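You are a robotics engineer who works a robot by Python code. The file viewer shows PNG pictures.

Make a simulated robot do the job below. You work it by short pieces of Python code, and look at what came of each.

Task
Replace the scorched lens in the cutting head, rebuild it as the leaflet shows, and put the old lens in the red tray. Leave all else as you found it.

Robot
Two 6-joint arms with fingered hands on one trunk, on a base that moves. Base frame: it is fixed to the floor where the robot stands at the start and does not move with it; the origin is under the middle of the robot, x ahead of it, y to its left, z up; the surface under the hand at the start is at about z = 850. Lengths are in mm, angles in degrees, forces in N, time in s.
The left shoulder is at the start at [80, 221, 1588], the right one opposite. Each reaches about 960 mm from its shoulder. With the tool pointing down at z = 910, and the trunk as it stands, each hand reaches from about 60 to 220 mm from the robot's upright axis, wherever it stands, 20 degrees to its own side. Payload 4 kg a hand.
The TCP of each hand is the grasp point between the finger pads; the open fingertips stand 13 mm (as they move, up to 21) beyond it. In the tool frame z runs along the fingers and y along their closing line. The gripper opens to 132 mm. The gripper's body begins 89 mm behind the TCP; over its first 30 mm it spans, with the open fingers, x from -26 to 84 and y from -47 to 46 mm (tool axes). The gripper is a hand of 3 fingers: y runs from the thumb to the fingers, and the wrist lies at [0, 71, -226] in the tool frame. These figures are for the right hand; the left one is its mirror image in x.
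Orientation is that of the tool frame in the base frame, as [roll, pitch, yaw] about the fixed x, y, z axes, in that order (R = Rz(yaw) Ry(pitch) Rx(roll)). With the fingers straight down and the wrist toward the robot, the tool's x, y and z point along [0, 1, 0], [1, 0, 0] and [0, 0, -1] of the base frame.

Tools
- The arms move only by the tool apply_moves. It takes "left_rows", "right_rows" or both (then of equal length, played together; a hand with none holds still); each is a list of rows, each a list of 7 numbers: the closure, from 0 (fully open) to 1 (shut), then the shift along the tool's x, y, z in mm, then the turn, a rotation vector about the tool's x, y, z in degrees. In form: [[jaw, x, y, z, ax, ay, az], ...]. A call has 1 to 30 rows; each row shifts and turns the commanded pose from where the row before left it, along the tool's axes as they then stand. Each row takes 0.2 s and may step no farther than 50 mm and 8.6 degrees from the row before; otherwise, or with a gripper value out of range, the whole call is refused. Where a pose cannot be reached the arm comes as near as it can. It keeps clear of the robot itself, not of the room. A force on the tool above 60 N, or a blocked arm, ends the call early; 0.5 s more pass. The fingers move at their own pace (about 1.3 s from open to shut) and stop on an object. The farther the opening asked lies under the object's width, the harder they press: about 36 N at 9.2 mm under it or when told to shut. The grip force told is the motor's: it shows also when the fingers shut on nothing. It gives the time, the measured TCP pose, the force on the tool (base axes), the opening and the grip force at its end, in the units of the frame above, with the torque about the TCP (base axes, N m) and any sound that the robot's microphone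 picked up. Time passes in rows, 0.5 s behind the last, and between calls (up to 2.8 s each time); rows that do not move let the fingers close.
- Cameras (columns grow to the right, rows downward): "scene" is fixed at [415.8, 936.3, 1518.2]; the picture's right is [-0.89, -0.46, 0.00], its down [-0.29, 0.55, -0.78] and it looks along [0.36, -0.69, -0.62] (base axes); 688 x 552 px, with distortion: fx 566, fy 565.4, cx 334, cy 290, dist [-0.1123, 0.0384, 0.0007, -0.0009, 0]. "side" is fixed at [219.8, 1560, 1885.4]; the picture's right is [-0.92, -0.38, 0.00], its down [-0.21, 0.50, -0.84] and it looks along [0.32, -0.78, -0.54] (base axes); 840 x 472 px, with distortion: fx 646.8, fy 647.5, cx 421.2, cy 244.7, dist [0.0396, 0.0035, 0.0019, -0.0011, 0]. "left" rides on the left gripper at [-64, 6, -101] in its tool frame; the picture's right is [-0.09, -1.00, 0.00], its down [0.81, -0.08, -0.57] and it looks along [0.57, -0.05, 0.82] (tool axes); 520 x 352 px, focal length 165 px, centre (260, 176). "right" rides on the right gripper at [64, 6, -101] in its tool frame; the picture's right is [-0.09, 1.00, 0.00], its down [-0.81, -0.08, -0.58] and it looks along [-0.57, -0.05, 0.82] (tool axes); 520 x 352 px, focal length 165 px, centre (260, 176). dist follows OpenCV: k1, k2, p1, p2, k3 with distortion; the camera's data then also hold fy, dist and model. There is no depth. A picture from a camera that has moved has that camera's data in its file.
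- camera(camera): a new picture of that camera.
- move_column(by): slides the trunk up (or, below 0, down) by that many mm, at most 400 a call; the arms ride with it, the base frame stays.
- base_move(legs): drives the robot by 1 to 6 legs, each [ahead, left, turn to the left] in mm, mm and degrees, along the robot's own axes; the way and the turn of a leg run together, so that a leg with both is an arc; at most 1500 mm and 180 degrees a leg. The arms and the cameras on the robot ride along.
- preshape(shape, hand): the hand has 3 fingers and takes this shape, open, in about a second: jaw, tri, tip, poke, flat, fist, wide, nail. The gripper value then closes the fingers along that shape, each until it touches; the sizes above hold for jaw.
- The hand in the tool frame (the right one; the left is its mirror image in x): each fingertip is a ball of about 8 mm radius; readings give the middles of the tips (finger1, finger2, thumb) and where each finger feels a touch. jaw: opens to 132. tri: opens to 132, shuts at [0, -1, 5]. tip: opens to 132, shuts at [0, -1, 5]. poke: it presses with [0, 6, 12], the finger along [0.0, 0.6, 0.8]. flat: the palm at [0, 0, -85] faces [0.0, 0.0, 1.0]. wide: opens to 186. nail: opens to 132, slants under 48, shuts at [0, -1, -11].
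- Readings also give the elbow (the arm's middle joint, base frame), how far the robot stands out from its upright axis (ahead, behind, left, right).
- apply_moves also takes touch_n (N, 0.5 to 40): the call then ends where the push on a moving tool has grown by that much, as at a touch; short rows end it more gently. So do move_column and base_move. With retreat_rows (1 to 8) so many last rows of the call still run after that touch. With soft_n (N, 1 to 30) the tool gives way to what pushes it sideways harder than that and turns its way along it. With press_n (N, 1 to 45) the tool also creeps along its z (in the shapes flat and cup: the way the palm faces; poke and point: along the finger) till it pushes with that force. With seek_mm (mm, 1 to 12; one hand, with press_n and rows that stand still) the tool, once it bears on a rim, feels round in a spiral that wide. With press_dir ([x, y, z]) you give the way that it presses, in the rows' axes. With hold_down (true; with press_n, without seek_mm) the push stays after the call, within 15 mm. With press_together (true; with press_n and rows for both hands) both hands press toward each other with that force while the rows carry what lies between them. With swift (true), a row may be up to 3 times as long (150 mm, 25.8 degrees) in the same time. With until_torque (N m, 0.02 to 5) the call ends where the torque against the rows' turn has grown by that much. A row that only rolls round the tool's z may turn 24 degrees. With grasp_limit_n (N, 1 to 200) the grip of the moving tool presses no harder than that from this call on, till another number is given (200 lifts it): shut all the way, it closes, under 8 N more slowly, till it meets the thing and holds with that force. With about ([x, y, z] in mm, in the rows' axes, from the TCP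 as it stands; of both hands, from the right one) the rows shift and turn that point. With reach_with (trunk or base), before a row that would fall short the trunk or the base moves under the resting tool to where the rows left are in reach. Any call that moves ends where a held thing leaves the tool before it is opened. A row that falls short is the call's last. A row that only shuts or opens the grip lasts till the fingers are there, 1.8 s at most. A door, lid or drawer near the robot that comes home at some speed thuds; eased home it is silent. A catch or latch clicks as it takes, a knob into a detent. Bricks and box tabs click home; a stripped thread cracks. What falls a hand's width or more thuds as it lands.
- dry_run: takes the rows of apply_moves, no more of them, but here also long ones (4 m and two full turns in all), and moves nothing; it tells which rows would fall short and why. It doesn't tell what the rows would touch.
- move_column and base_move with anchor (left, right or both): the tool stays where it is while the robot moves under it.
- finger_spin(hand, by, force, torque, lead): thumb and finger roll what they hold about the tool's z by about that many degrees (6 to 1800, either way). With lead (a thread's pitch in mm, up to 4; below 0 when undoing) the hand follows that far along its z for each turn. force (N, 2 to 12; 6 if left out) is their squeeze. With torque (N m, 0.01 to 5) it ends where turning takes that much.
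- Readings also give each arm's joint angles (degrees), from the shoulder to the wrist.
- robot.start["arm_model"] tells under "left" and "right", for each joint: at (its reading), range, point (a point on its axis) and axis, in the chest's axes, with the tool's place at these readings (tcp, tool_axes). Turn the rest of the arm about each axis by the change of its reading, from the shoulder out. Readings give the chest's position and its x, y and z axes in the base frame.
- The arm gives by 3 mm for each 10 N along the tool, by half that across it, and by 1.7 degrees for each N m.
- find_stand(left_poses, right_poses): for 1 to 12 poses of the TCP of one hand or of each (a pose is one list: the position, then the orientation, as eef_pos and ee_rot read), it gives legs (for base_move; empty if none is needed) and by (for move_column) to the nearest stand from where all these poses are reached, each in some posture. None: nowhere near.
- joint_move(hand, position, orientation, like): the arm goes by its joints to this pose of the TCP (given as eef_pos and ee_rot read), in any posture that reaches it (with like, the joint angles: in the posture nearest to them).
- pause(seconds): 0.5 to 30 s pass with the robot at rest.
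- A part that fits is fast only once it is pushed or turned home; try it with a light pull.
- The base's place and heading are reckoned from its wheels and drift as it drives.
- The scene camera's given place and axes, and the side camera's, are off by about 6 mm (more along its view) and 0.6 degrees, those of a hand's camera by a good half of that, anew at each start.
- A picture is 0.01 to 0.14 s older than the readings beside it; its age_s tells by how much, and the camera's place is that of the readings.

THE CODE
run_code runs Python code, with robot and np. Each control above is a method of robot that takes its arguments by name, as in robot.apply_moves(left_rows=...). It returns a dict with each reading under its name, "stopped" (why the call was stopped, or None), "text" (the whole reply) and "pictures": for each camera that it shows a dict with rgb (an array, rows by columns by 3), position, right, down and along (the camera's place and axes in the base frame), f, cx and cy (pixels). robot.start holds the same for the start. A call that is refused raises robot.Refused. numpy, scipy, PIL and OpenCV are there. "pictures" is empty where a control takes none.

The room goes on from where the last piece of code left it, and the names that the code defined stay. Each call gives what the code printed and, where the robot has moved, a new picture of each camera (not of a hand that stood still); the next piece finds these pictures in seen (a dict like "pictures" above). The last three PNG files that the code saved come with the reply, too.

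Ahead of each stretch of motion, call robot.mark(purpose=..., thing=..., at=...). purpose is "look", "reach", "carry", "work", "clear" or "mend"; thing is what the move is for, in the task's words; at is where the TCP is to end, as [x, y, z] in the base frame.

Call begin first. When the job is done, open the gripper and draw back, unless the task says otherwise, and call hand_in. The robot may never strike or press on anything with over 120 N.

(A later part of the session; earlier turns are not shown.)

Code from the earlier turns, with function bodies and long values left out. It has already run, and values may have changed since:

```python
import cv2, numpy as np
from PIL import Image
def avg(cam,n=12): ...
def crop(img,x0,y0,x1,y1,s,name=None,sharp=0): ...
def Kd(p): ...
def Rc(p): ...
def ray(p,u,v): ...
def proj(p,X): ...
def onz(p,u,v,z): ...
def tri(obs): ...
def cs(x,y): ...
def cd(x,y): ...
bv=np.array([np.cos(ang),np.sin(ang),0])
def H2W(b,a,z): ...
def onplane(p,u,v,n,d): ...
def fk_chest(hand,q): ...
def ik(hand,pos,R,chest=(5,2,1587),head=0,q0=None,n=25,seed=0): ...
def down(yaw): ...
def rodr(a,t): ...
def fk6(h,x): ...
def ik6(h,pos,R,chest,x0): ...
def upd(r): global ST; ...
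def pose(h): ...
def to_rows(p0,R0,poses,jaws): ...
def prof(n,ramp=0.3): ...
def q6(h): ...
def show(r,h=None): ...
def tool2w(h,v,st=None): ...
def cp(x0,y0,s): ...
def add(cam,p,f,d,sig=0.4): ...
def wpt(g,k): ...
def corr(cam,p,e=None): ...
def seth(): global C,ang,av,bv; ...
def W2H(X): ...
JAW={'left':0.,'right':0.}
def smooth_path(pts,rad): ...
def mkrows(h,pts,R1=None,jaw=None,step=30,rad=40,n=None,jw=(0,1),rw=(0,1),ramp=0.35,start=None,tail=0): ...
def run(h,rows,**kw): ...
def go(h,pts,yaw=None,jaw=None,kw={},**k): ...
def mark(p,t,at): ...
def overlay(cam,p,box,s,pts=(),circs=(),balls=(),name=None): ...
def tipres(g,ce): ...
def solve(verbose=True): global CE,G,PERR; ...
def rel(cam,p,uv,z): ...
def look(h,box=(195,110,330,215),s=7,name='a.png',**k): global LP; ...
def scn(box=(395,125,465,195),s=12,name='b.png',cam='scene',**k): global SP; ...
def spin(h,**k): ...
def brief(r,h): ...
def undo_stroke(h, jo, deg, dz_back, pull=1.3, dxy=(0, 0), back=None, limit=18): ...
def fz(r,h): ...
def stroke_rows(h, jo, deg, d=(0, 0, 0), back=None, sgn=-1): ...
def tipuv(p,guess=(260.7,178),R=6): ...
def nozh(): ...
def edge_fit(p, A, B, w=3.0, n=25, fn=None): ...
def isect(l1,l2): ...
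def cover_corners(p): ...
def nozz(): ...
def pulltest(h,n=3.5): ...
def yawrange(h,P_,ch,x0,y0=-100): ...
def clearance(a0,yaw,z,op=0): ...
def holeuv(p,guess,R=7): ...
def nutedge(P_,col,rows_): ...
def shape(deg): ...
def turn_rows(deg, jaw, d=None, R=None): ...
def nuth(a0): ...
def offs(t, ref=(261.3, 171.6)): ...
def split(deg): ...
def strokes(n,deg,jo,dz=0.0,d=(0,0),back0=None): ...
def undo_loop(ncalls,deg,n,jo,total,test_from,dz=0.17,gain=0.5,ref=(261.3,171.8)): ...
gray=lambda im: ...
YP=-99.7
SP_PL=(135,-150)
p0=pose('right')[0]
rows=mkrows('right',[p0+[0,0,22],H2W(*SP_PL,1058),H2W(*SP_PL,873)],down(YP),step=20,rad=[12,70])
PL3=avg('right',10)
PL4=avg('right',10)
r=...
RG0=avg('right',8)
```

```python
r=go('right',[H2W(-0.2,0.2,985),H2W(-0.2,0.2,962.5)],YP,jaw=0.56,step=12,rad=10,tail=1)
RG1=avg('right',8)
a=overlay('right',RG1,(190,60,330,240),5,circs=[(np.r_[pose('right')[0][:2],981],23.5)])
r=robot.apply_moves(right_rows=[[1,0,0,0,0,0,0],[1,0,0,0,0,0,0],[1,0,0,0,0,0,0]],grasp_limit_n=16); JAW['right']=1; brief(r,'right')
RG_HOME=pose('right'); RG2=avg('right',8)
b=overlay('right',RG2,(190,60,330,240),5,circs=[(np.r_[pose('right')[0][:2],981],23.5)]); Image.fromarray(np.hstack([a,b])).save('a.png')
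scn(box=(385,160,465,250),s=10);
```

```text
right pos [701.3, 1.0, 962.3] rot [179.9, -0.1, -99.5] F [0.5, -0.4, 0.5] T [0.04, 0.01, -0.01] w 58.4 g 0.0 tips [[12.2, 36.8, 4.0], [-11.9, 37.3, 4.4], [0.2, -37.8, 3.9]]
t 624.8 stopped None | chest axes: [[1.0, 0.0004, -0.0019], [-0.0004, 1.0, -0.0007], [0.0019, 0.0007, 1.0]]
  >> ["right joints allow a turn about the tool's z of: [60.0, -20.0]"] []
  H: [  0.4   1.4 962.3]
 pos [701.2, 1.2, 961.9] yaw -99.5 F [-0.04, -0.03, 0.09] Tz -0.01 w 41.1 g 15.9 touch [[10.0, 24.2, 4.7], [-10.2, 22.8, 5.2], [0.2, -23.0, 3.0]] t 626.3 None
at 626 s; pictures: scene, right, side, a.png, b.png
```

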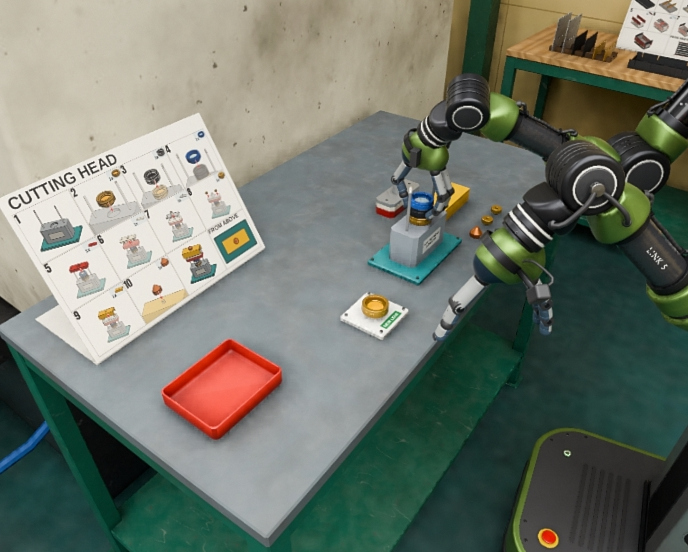

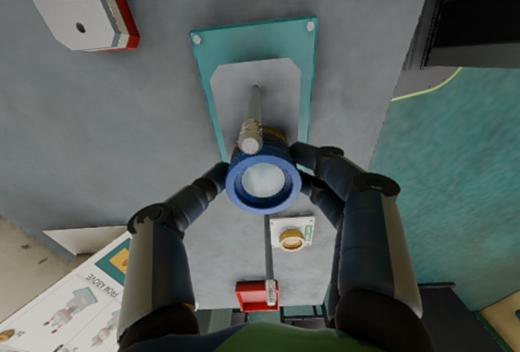

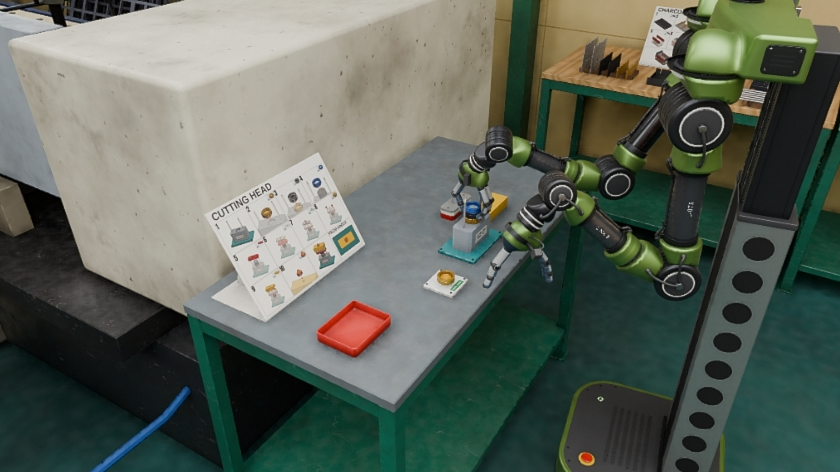

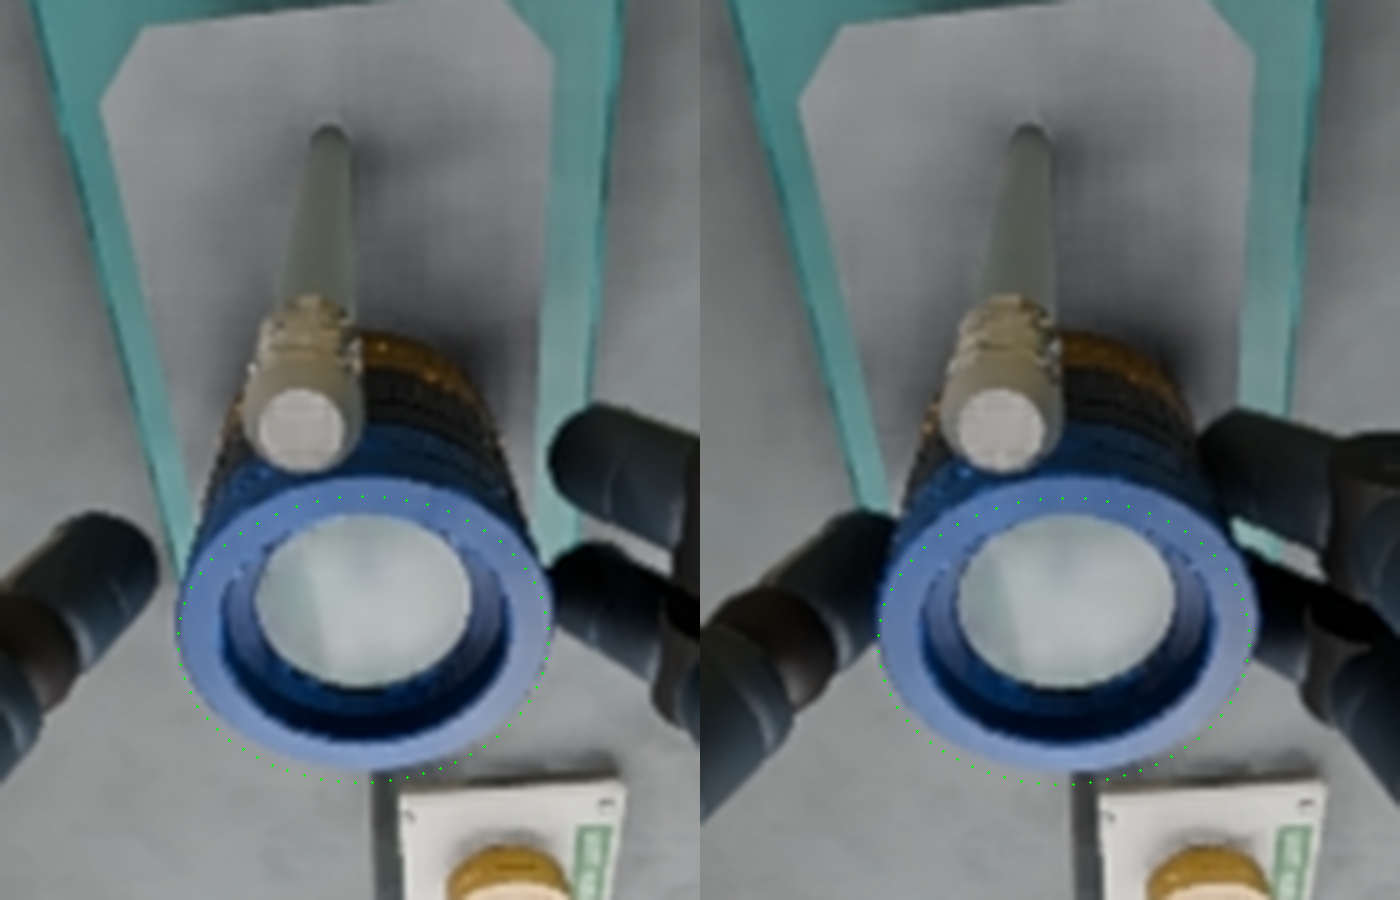

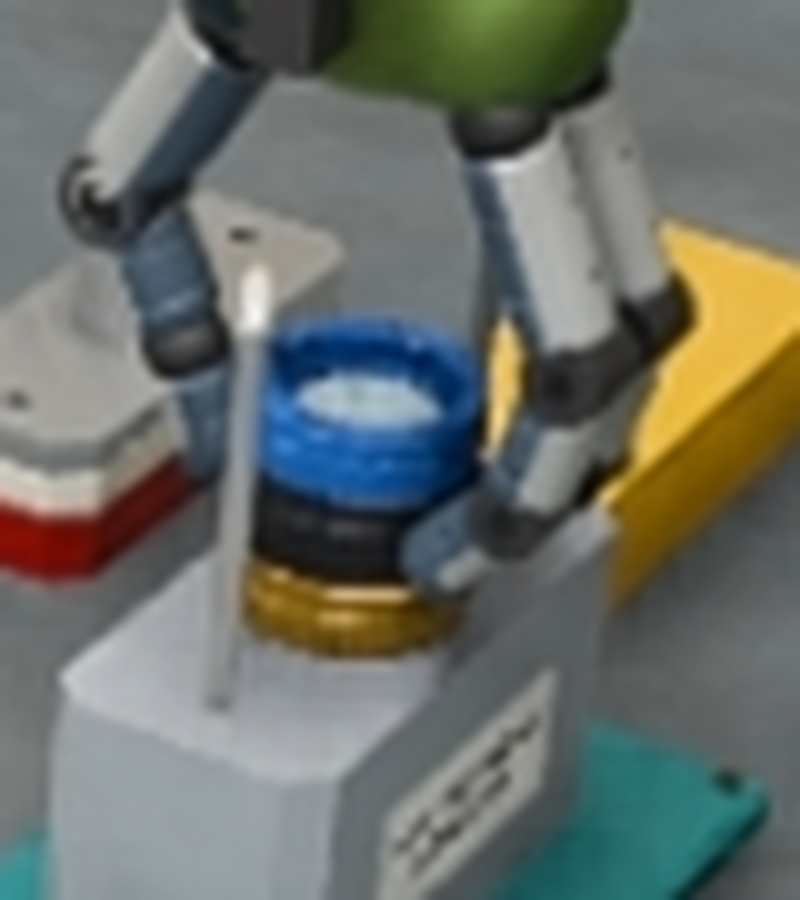

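```python
SP_RG=(-60,-320)
mark('carry','black and blue rings: set them aside on the table',H2W(*SP_RG,868))
r=robot.apply_moves(right_rows=[[1,0,0,-d,0,0,0] for d in (2,3,4,4,3)],touch_n=8); brief(r,'right')
RG3=avg('right',8); RG_EXIT=pose('right'); RG3s=avg('scene',6); RG3l=avg('left',6)
crop(RG3s['rgb'],395,170,450,240,14,'b.png'); crop(RG3l['rgb'],205,270,275,335,12,'c.png')
if r['stopped'] is None and r['right_wrist_force'][2]>-2.5:
    p0=pose('right')[0]
    rows=mkrows('right',[np.r_[p0[:2],1066],H2W(-30,-150,1066),H2W(*SP_RG,980),H2W(*SP_RG,877)],down(-118),step=26,rad=[28,60,50],rw=(0.15,0.7))
    print(len(rows),robot.dry_run(right_rows=rows)['text'].split('\n')[0])
    r=run('right',rows)
    r=robot.apply_moves(right_rows=[[1,0,0,1.2,0,0,0]]*14,touch_n=2.5); brief(r,'right')
    look('right',box=(190,60,330,240),s=5)
```

```text
pos [701.9, 2.0, 977.5] yaw -99.5 F [0.7, 0.8, -1.2] Tz 0.02 w 40.9 g 16.1 touch [[10.4, 24.5, 4.9], [-10.1, 23.4, 5.3], [1.1, -21.9, 3.5]] t 627.8 None 
28 every row is in reach
right pos [588.5, -306.8, 878.5] rot [-179.8, 0.0, -117.9] F [0.3, -0.4, -1.0] T [-0.03, 0.01, 0.02] w 41.1 g 16.3 tips [[11.8, 28.7, 4.9], [-11.6, 27.9, 5.4], [-0.4, -27.4, 3.1]]
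t 633.7 stopped None | chest axes: [[1.0, 0.0004, -0.0014], [-0.0004, 1.0, 0.0], [0.0014, 0.0, 1.0]]
  >> ["right joints allow a turn about the tool's z of: [80.0, -10.0]"] ['right_touch: [[10.1, 24.2, 5.0], [-10.2, 21.9, 5.0], [0.5, -22.0, 3.1]]']
  H: [ -60.7 -320.7  878.5]
 pos [588.6, -306.8, 870.8] yaw -117.9 F [1.1, 0.9, -0.4] Tz -0.02 w 41.1 g 15.8 touch [[11.0, 23.3, 5.0], [-9.7, 22.5, 4.4], [0.2, -22.6, 3.0]] t 636.1 stopped in row 9 (right hand): the force on the tool changed by as much as was asked; the commanded pose now lies on the row's line, as far along as the tool got
at 636 s; pictures: scene, right, side, b.png, c.png, a.png
```

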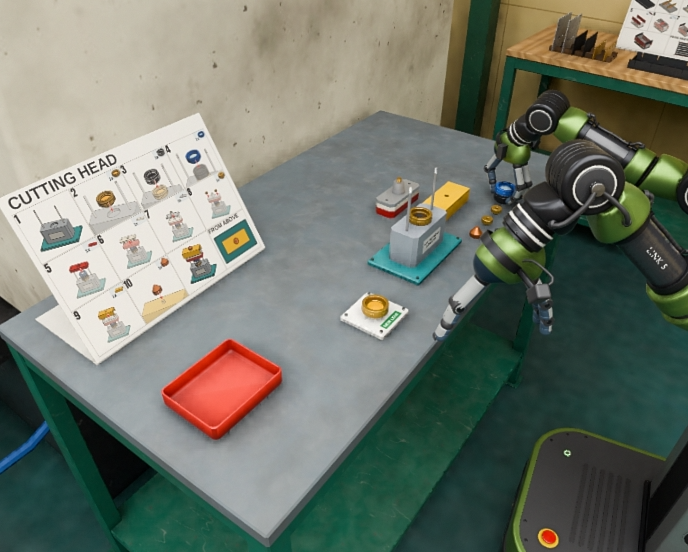

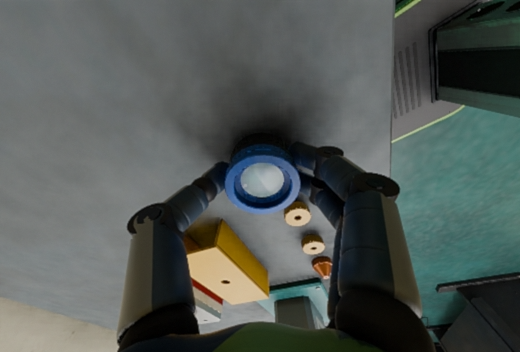

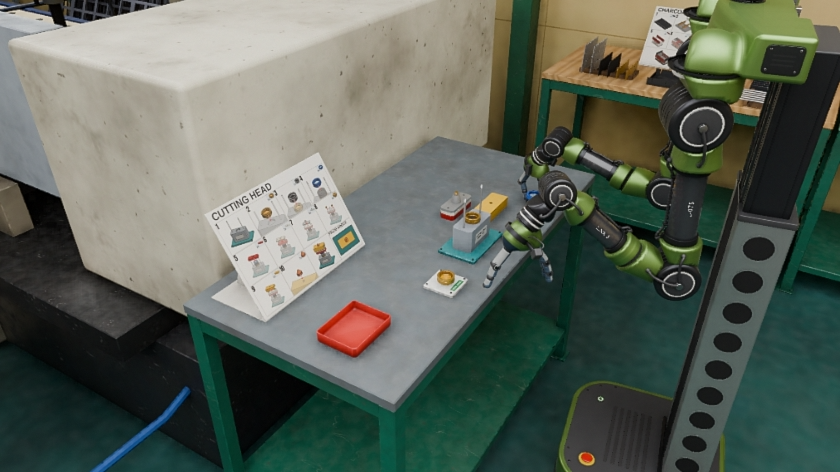

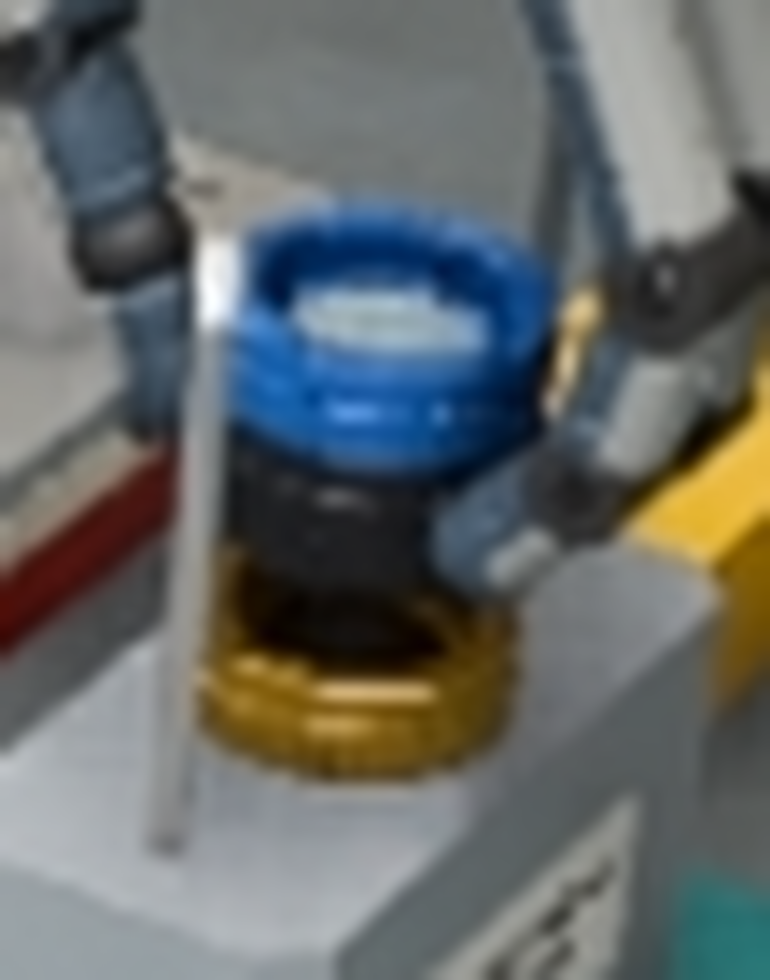

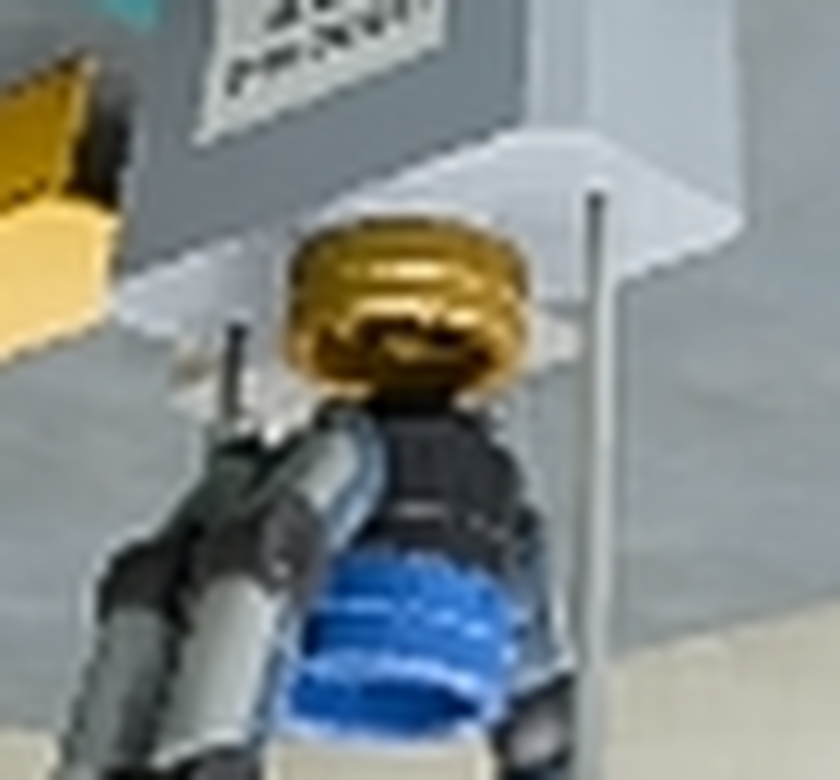

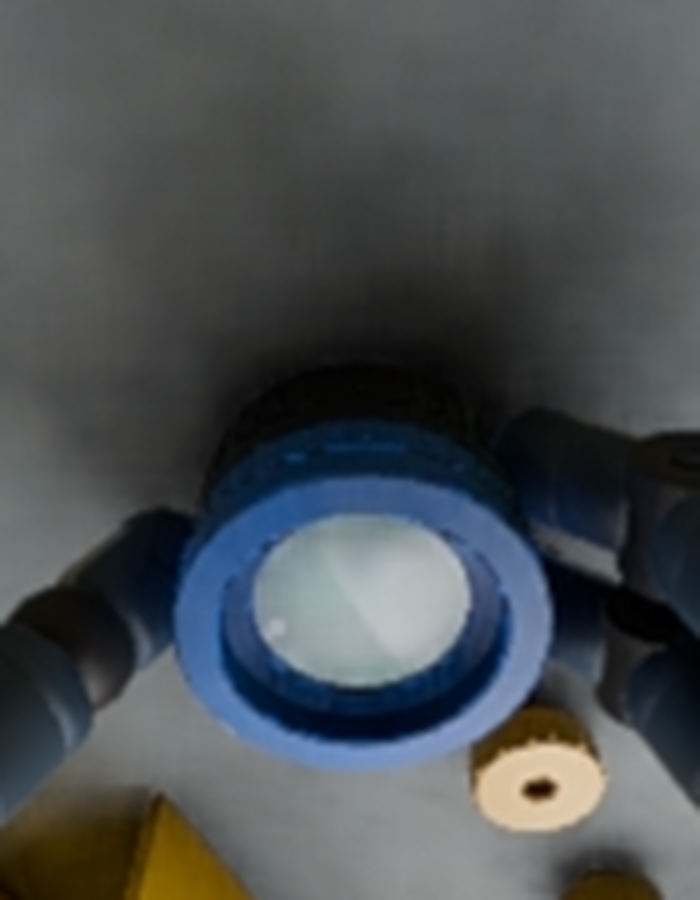

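```python
mark('clear','black and blue rings',pose('right')[0]+[0,0,60])
r=robot.apply_moves(right_rows=[[1,0,0,0.6,0,0,0],[0.55,0,0,0,0,0,0]]); JAW['right']=.55; brief(r,'right')
RG_T=pose('right'); RG4=avg('right',8)
scn(box=(395,190,450,240),s=14,name='b.png')
mark('reach','scorched lens',H2W(0,0,946))
show(robot.preshape(shape='tip',hand='left'),'left')
YL=-94
rows=mkrows('left',[H2W(-40,130,1066),H2W(0,0,1062),H2W(0,0,990)],down(YL),jaw=0.5,step=28,rad=[60,30],jw=(0.05,0.6),rw=(0,0.75),tail=2)
print(len(rows),robot.dry_run(left_rows=rows)['text'].split('\n')[0])
r=run('left',rows); print(r['left_joint angles'])
LN0=avg('left',8)
overlay('left',LN0,(180,50,340,230),6,circs=[(H2W(-0.3,-0.3,948.5),23.3)]+[(H2W(-0.6,s*49.5-.6,1027),2) for s in(1,-1)],pts=[wpt(G,k) for k in('s++','s-+')],name='a.png');
```

```text
pos [589.5, -307.2, 869.0] yaw -117.9 F [-0.4, 0.3, 0.2] Tz 0.01 w 58.9 g 0.0 touch None t 638.1 None 
left pos [478.3, 329.2, 1002.5] rot [-180.0, -0.2, -54.8] F [-0.1, 0.7, 0.5] T [0.04, 0.0, 0.02] w 132.1 g 0.1 tips [[-11.8, 73.4, 5.1], [11.5, 73.1, 4.8], [-0.5, -75.1, 3.3]]
t 639.0 stopped None | chest axes: [[1.0, 0.0004, -0.0014], [-0.0004, 1.0, 0.0], [0.0014, 0.0, 1.0]]
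27 every row is in reach
left pos [701.4, -0.1, 989.5] rot [-180.0, 0.0, -94.1] F [0.3, -0.2, 0.6] T [-0.01, 0.01, -0.02] w 65.1 g 0.0 tips [[-11.8, 39.6, 5.1], [12.8, 39.5, 4.9], [0.2, -41.8, 3.9]]
t 645.1 stopped None | chest axes: [[1.0, 0.0004, -0.0022], [-0.0004, 1.0, 0.0007], [0.0022, -0.0007, 1.0]]
  >> ["left joints allow a turn about the tool's z of: [10.0, -70.0]"] ['left_mean force: [-0.14, 0.08, 0.09]']
  H: [  0.7   0.3 989.5]
[-25.8, 22.8, 0.0, 97.1, -13.9, -82.1, -161.1]
at 645 s; pictures: scene, right, left, side, b.png, a.png
```

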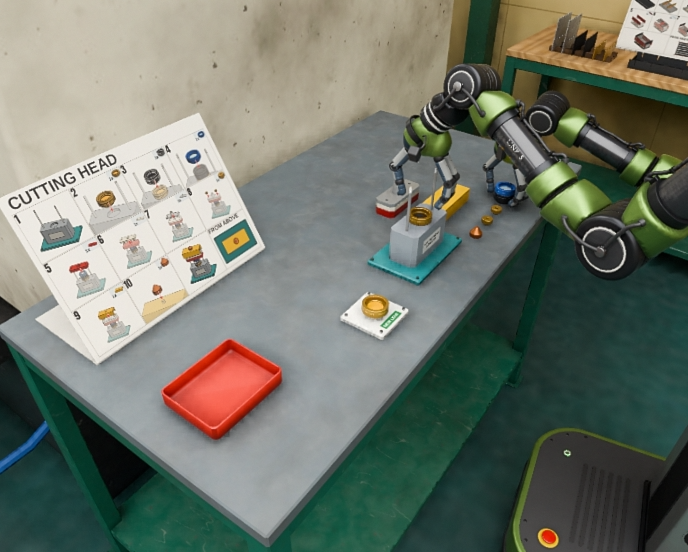

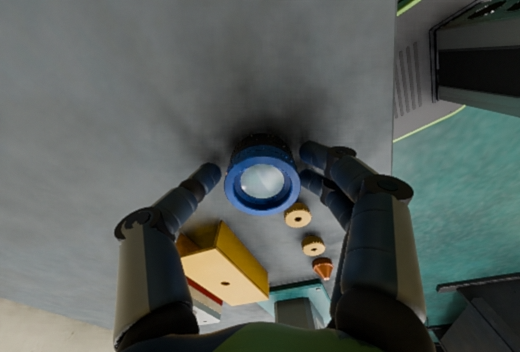

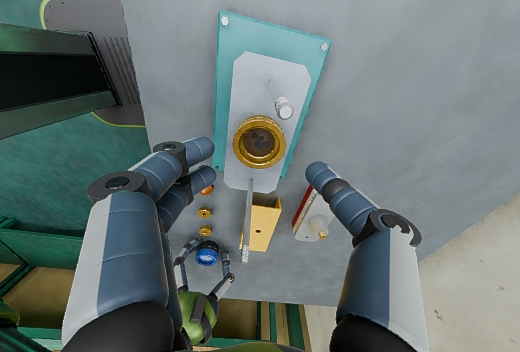

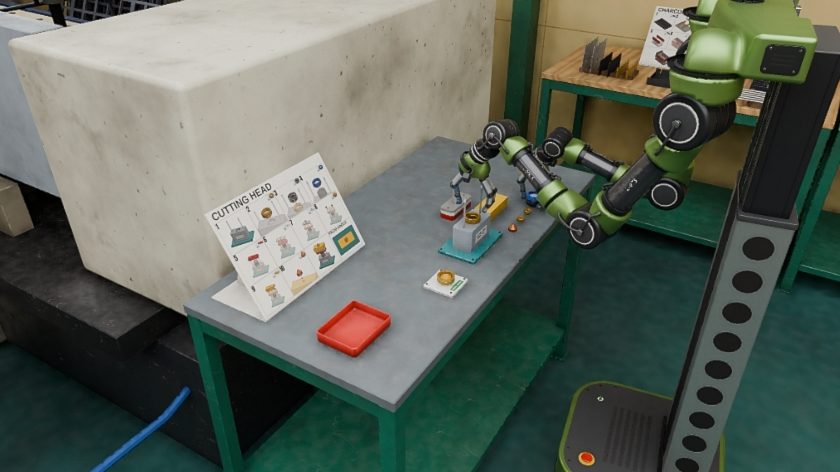

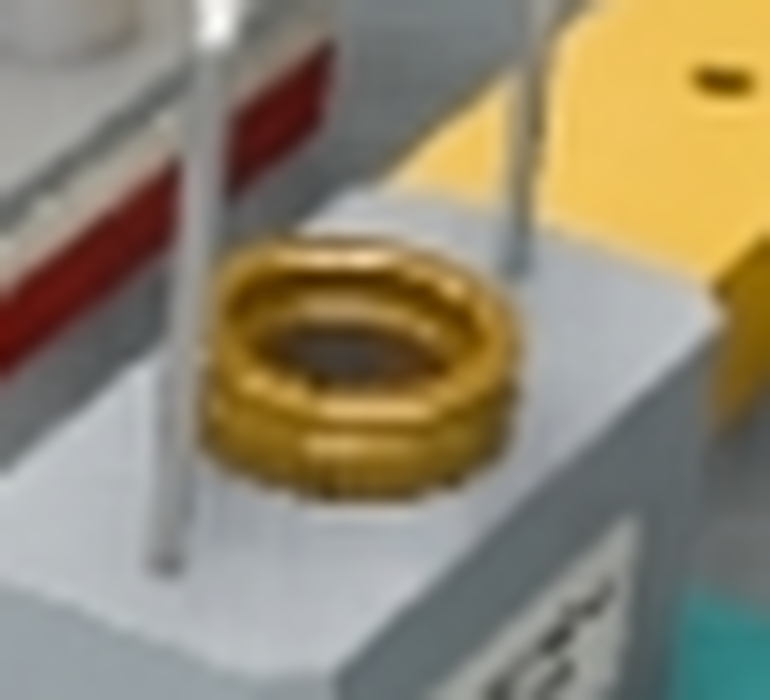

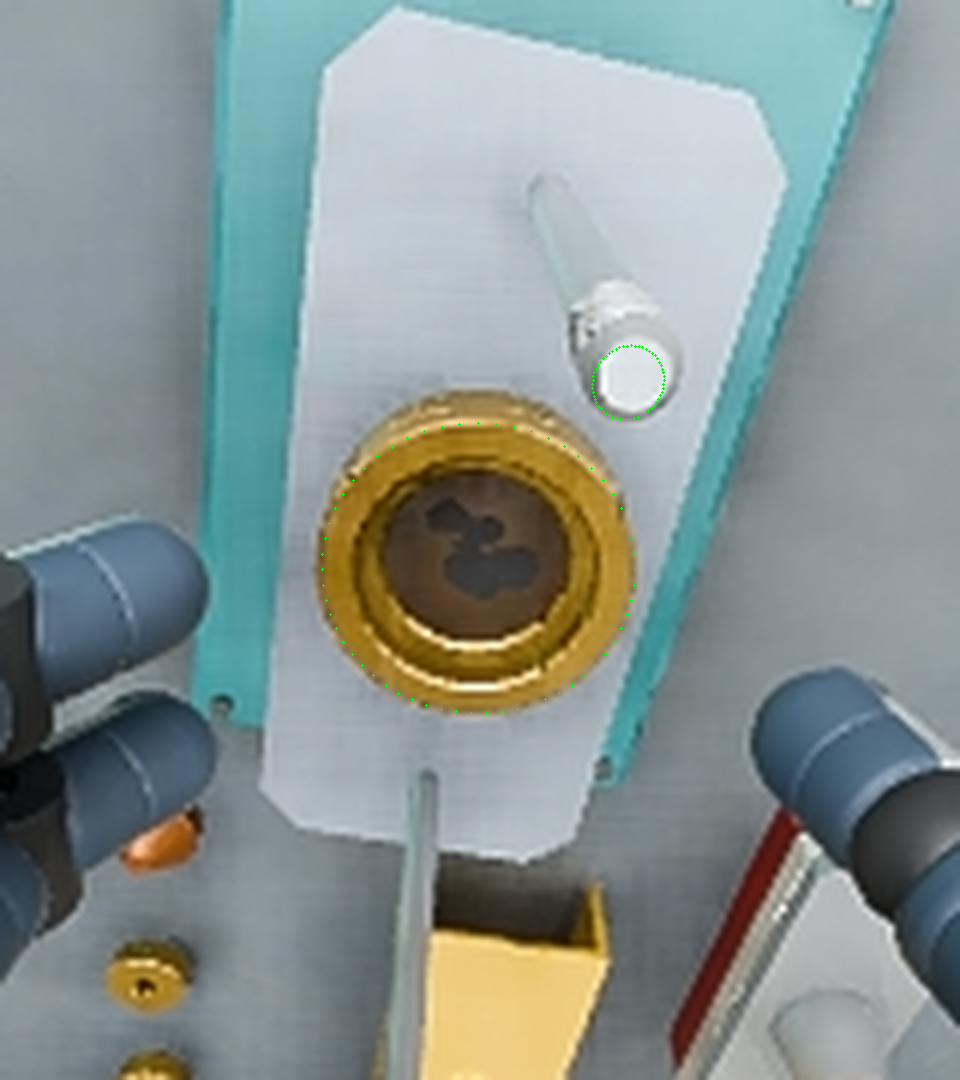

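```python
r=go('left',[H2W(-0.3,-0.3,970),H2W(-0.3,-0.3,948.6)],YL,jaw=0.56,step=12,rad=10,tail=1,kw=dict())
r=robot.apply_moves(left_rows=[[1,0,0,0,0,0,0]]*3,grasp_limit_n=18); JAW['left']=1; brief(r,'left')
OL_HOME=pose('left')
a=look('left',box=(190,60,330,240),s=5,name=None)
ok=all(t is not None and not isinstance(t,str) and t[2]<9 for t in r['left_touch'])
if ok:
    mark('carry','scorched lens: lift it out',OL_HOME[0]+[0,0,20])
    r=robot.apply_moves(left_rows=[[1,0,0,-d,0,0,0] for d in (2,3,4,5,5,3)],touch_n=8); brief(r,'left')
b=look('left',box=(190,60,330,240),s=5,name=None); Image.fromarray(np.hstack([a,b])).save('a.png'); scn(box=(395,170,450,240),s=14);
```

```text
left pos [700.4, 0.9, 947.9] rot [-180.0, 0.0, -94.1] F [1.3, -0.1, -1.3] T [0.01, 0.01, 0.0] w 58.5 g 0.0 tips [[-12.3, 37.0, 4.7], [11.5, 36.5, 4.9], [-0.3, -38.6, 3.7]]
t 646.6 stopped None | chest axes: [[1.0, 0.0004, -0.0022], [-0.0004, 1.0, 0.0006], [0.0022, -0.0006, 1.0]]
  >> ["left joints allow a turn about the tool's z of: [10.0, -80.0]"] []
  H: [ -0.5   1.2 947.9]
 pos [701.0, -0.2, 947.2] yaw -94.1 F [0.08, -0.1, 0.15] Tz 0.01 w 39.9 g 18.3 touch [[-10.4, 22.1, 3.9], [11.2, 23.7, 4.7], [1.3, -21.9, 4.1]] t 648.3 None 
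 pos [699.4, 0.6, 969.2] yaw -94.1 F [0.1, -1.0, -1.1] Tz -0.03 w 39.9 g 18.1 touch [[-10.5, 21.8, 5.2], [10.7, 23.4, 5.2], [1.6, -21.9, 3.9]] t 650.0 None
at 650 s; pictures: scene, left, side, a.png, b.png
```

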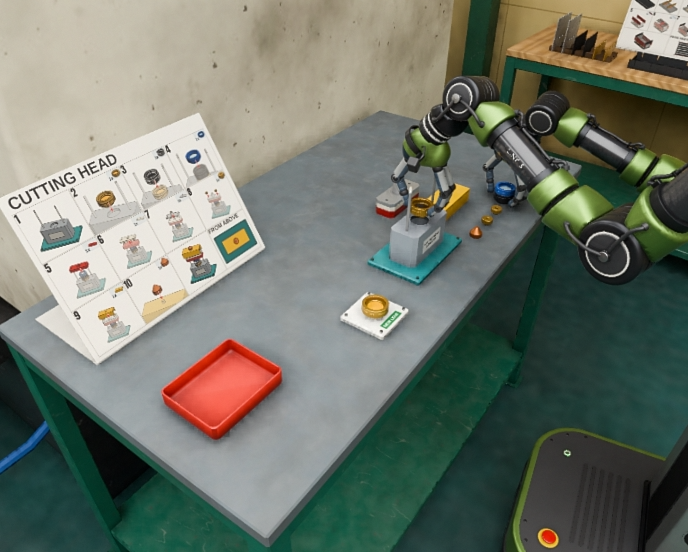

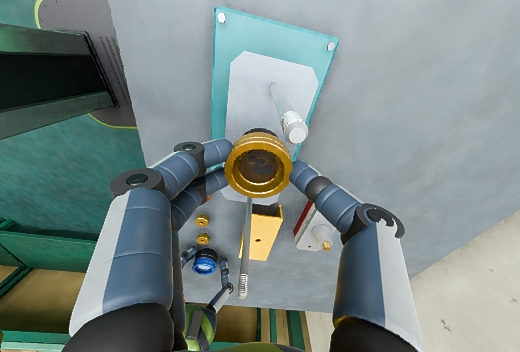

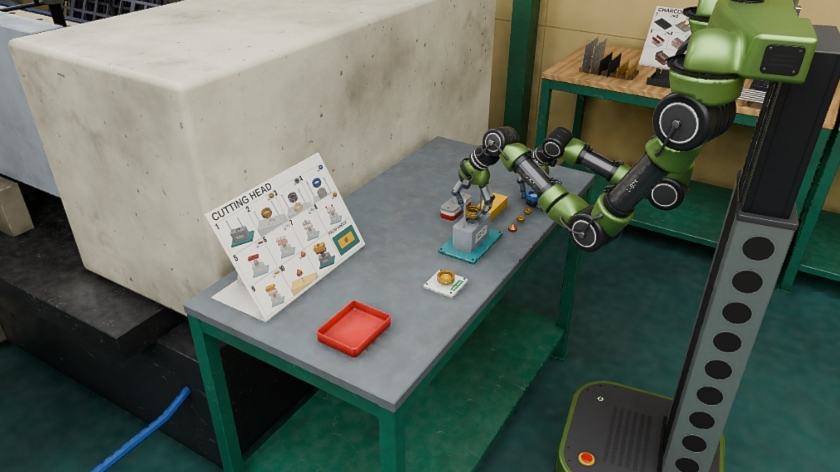

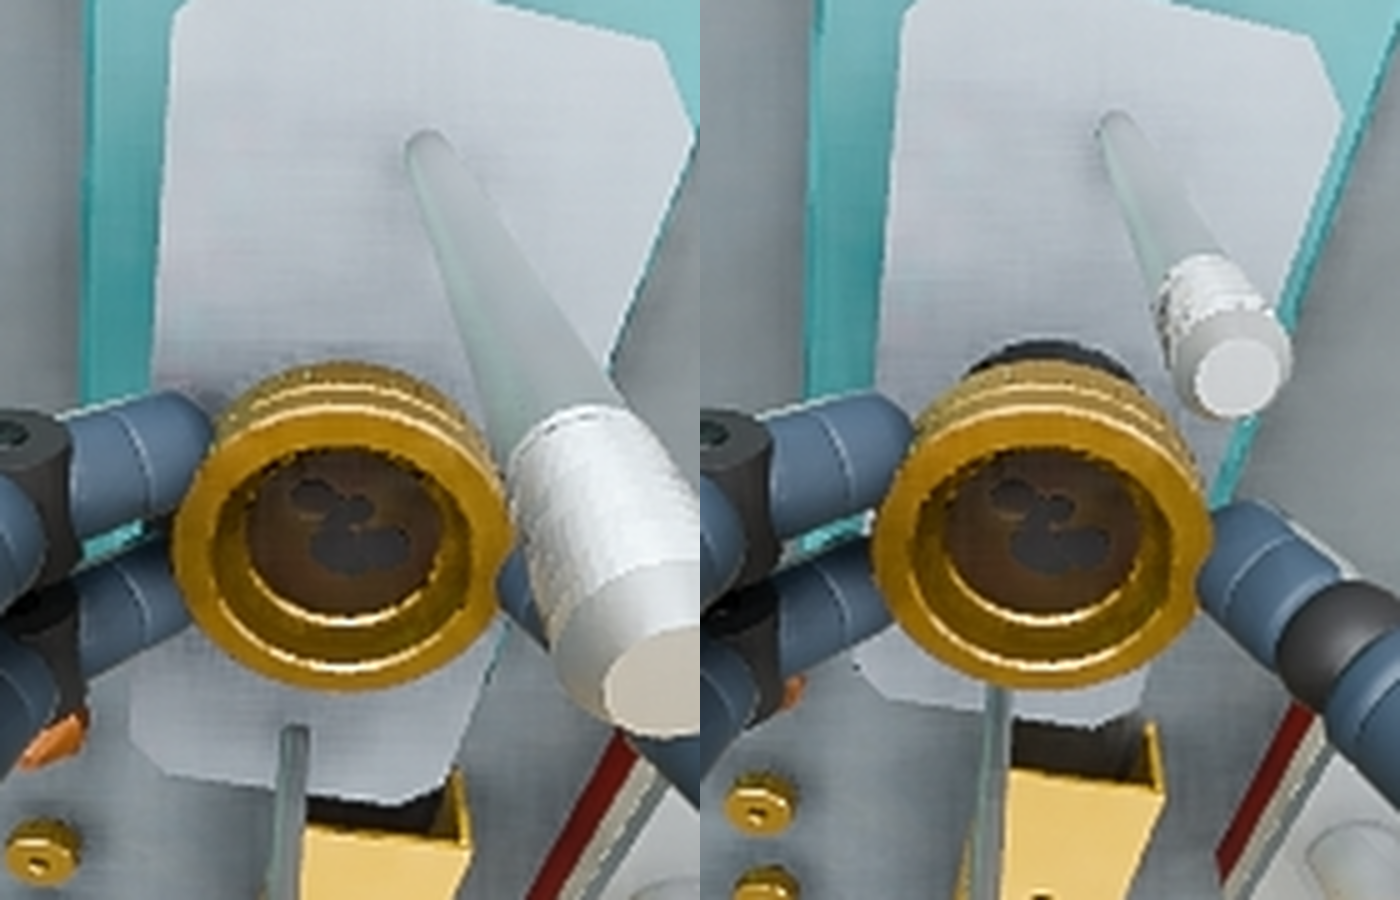

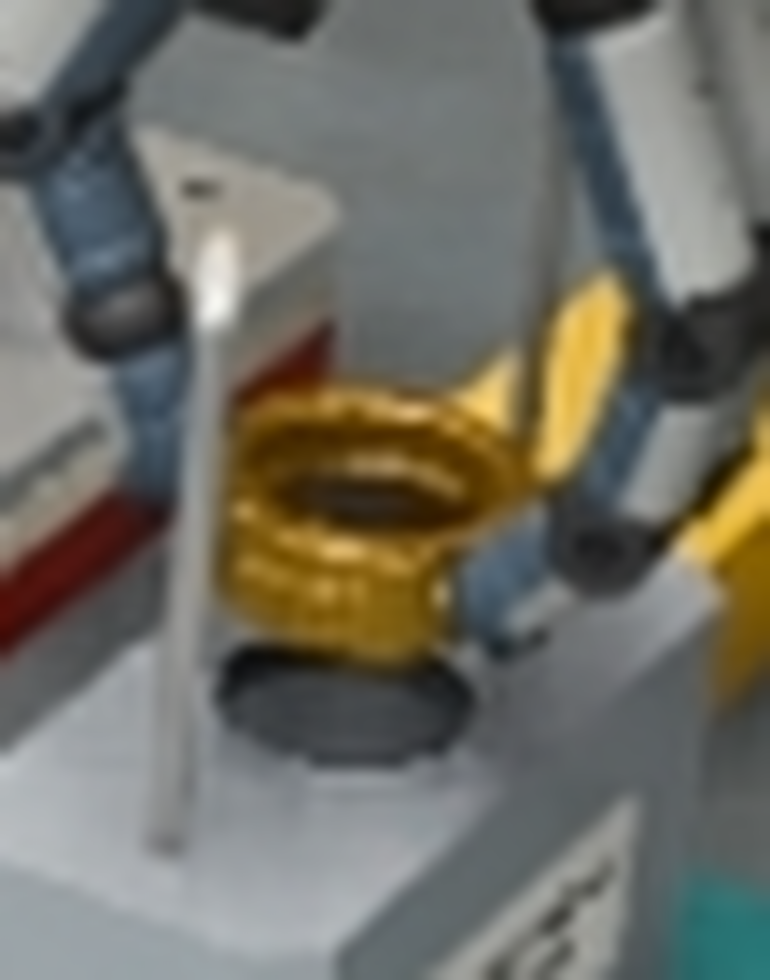

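```python
PARK=np.array([480,335,1010.])
mark('carry','scorched lens: hold it clear of the head',PARK)
p0=pose('left')[0]
rows=mkrows('left',[np.r_[p0[:2],1070],H2W(-40,130,1070),PARK],down(-55),step=30,rad=[30,60],rw=(0.25,1))
print(len(rows),robot.dry_run(left_rows=rows)['text'].split('\n')[0])
r=run('left',rows)
Sz=avg('scene',8); 
NL=np.array([G['lx'],G['ly']]); print(NL,W2H(np.r_[NL,0]))
overlay('scene',Sz,(335,280,415,345),12,circs=[(np.r_[NL+[8,-1.3],z],23.3) for z in (866,882)],name='a.png')
overlay('scene',Sz,(395,190,450,240),14,circs=[(H2W(-0.3,-0.3,932.5),19)],name='b.png')
look('left',box=(190,110,350,352),s=5,name='c.png');
```

```text
24 every row is in reach
left pos [480.6, 333.4, 1011.6] rot [180.0, 0.1, -55.1] F [0.8, 0.0, -0.7] T [-0.03, -0.03, 0.0] w 39.9 g 18.4 tips [[-12.0, 27.3, 4.5], [12.5, 28.7, 5.3], [0.4, -28.0, 4.2]]
t 656.0 stopped None | chest axes: [[1.0, 0.0004, -0.0015], [-0.0004, 1.0, -0.0001], [0.0015, 0.0001, 1.0]]
  >> ["left joints allow a turn about the tool's z of: [0.0, -50.0]"] ['left_touch: [[-10.1, 22.3, 4.5], [11.3, 23.1, 5.6], [1.1, -21.6, 3.7]]']
  H: [-271.5  293.4 1011.6]
[697.4 222.2] [-39.5 219.    0. ]
at 656 s; pictures: scene, left, side, a.png, b.png, c.png
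```

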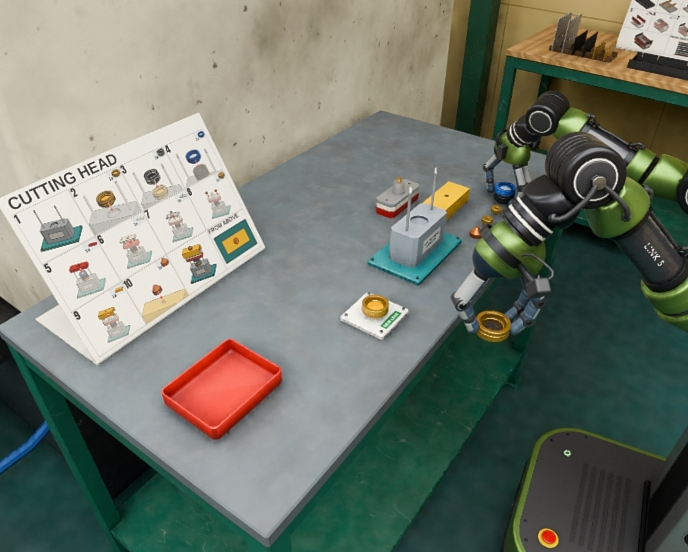

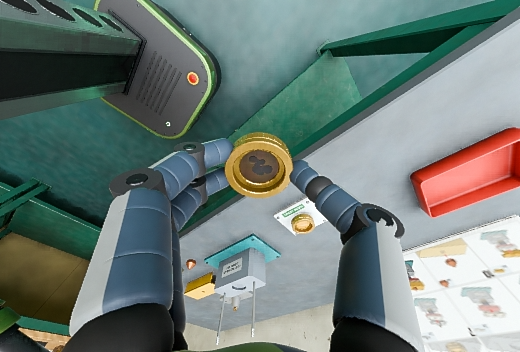

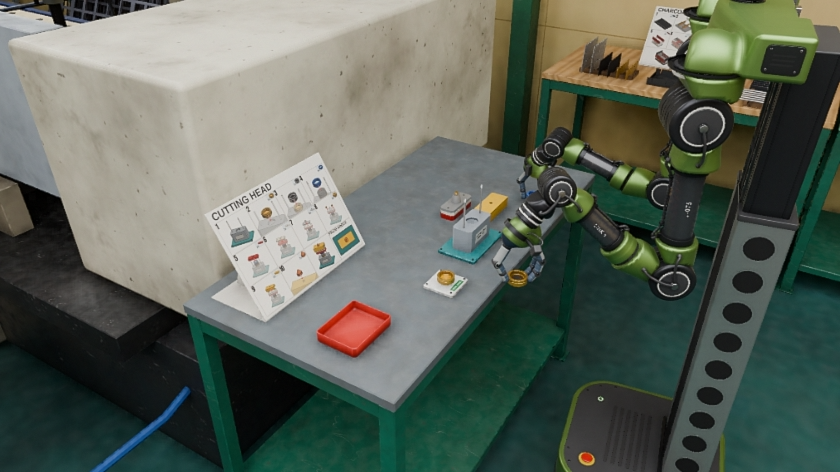

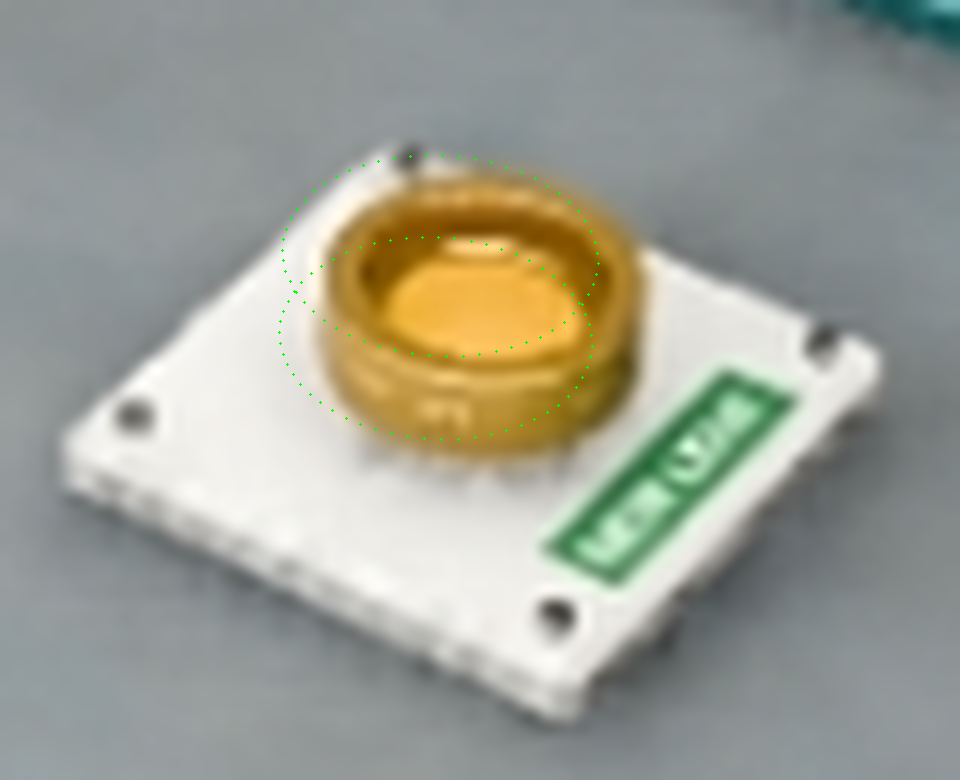

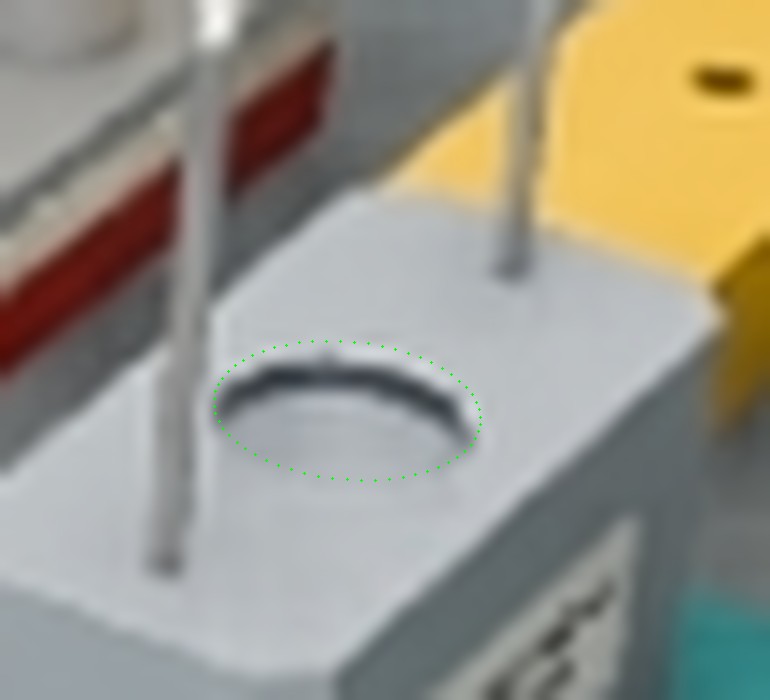

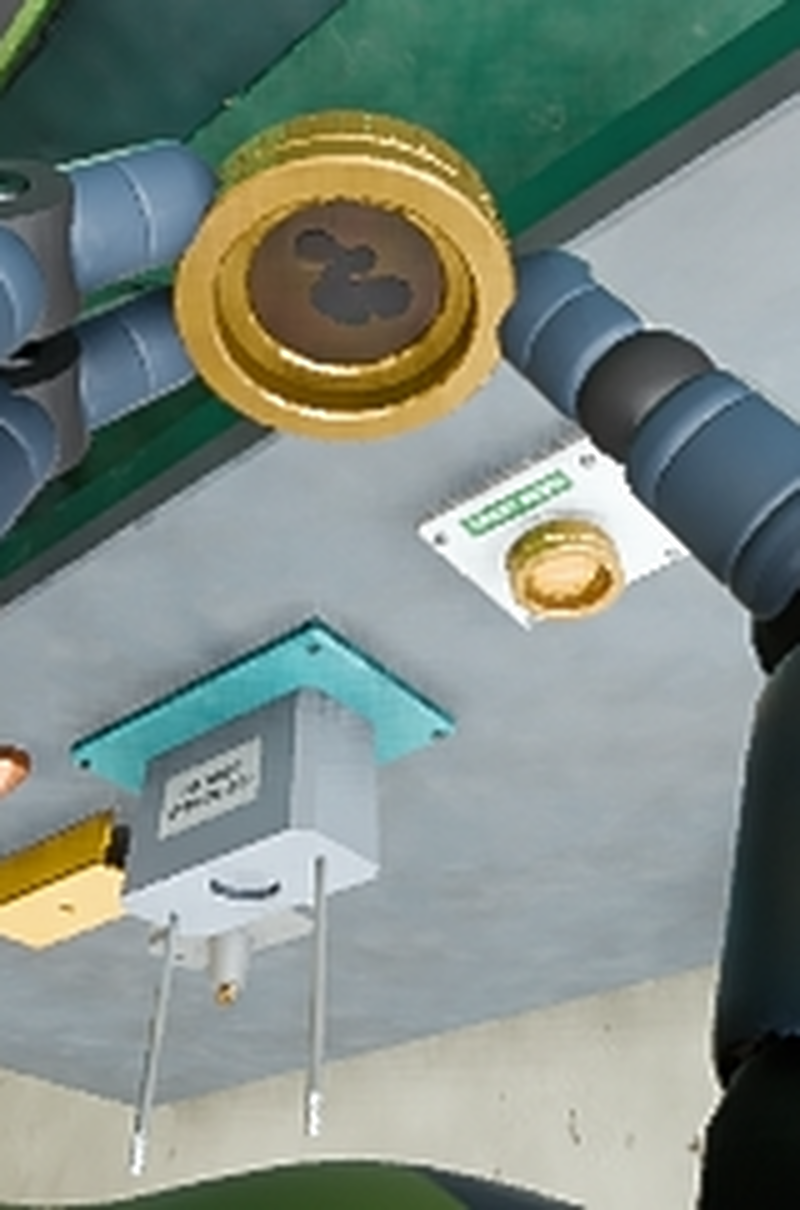

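```python
qs=corr('scene',Sz); X=onplane(qs,*cp(335,280,12)(484,277),bv,-39.5); print('new lens top',X)
NLh=(-39.5,219)
mark('reach','new lens',H2W(*NLh,880))
rows=mkrows('right',[H2W(*SP_RG,945),H2W(-55,-130,1066),H2W(-45,100,1066),H2W(*NLh,1000),H2W(*NLh,918)],down(-80),jaw=0.52,step=38,rad=[35,70,60,40],rw=(0.15,0.8),tail=2,ramp=0.25)
print(len(rows),np.linalg.norm(np.array(rows)[:,1:4],axis=1).max(),robot.dry_run(right_rows=rows)['text'].split('\n')[0])
r=run('right',rows); print(r['right_joint angles'],r['chest position'])
NL0=avg('right',8)
overlay('right',NL0,(190,80,330,220),7,circs=[(H2W(*NLh,X[2]),23.3)],pts=[wpt(G,k) for k in('l++','l-+','l--','l+-')],name='a.png');
```

```text
new lens top [-39.5 219.6 882.1]
29 33.072564458035664 every row is in reach
right pos [700.7, 222.3, 918.4] rot [179.8, 0.0, -80.4] F [-0.2, 0.5, -0.4] T [-0.03, 0.0, -0.01] w 63.2 g 0.0 tips [[11.6, 38.5, 4.6], [-11.9, 39.7, 4.9], [0.0, -40.9, 4.4]]
t 662.9 stopped None | chest axes: [[1.0, 0.0004, -0.0022], [-0.0004, 1.0, -0.0014], [0.0022, 0.0014, 1.0]]
  >> ["right joints allow a turn about the tool's z of: [50.0, -20.0]"] ['right_mean force: [-0.03, -0.02, 0.02]']
  H: [-36.3 219.6 918.4]
[-43.9, 41.0, 0.0, 54.6, -23.9, -62.9, -141.1] [104.3, 2.5, 1408.3]
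at 663 s; pictures: scene, right, side, a.png
```

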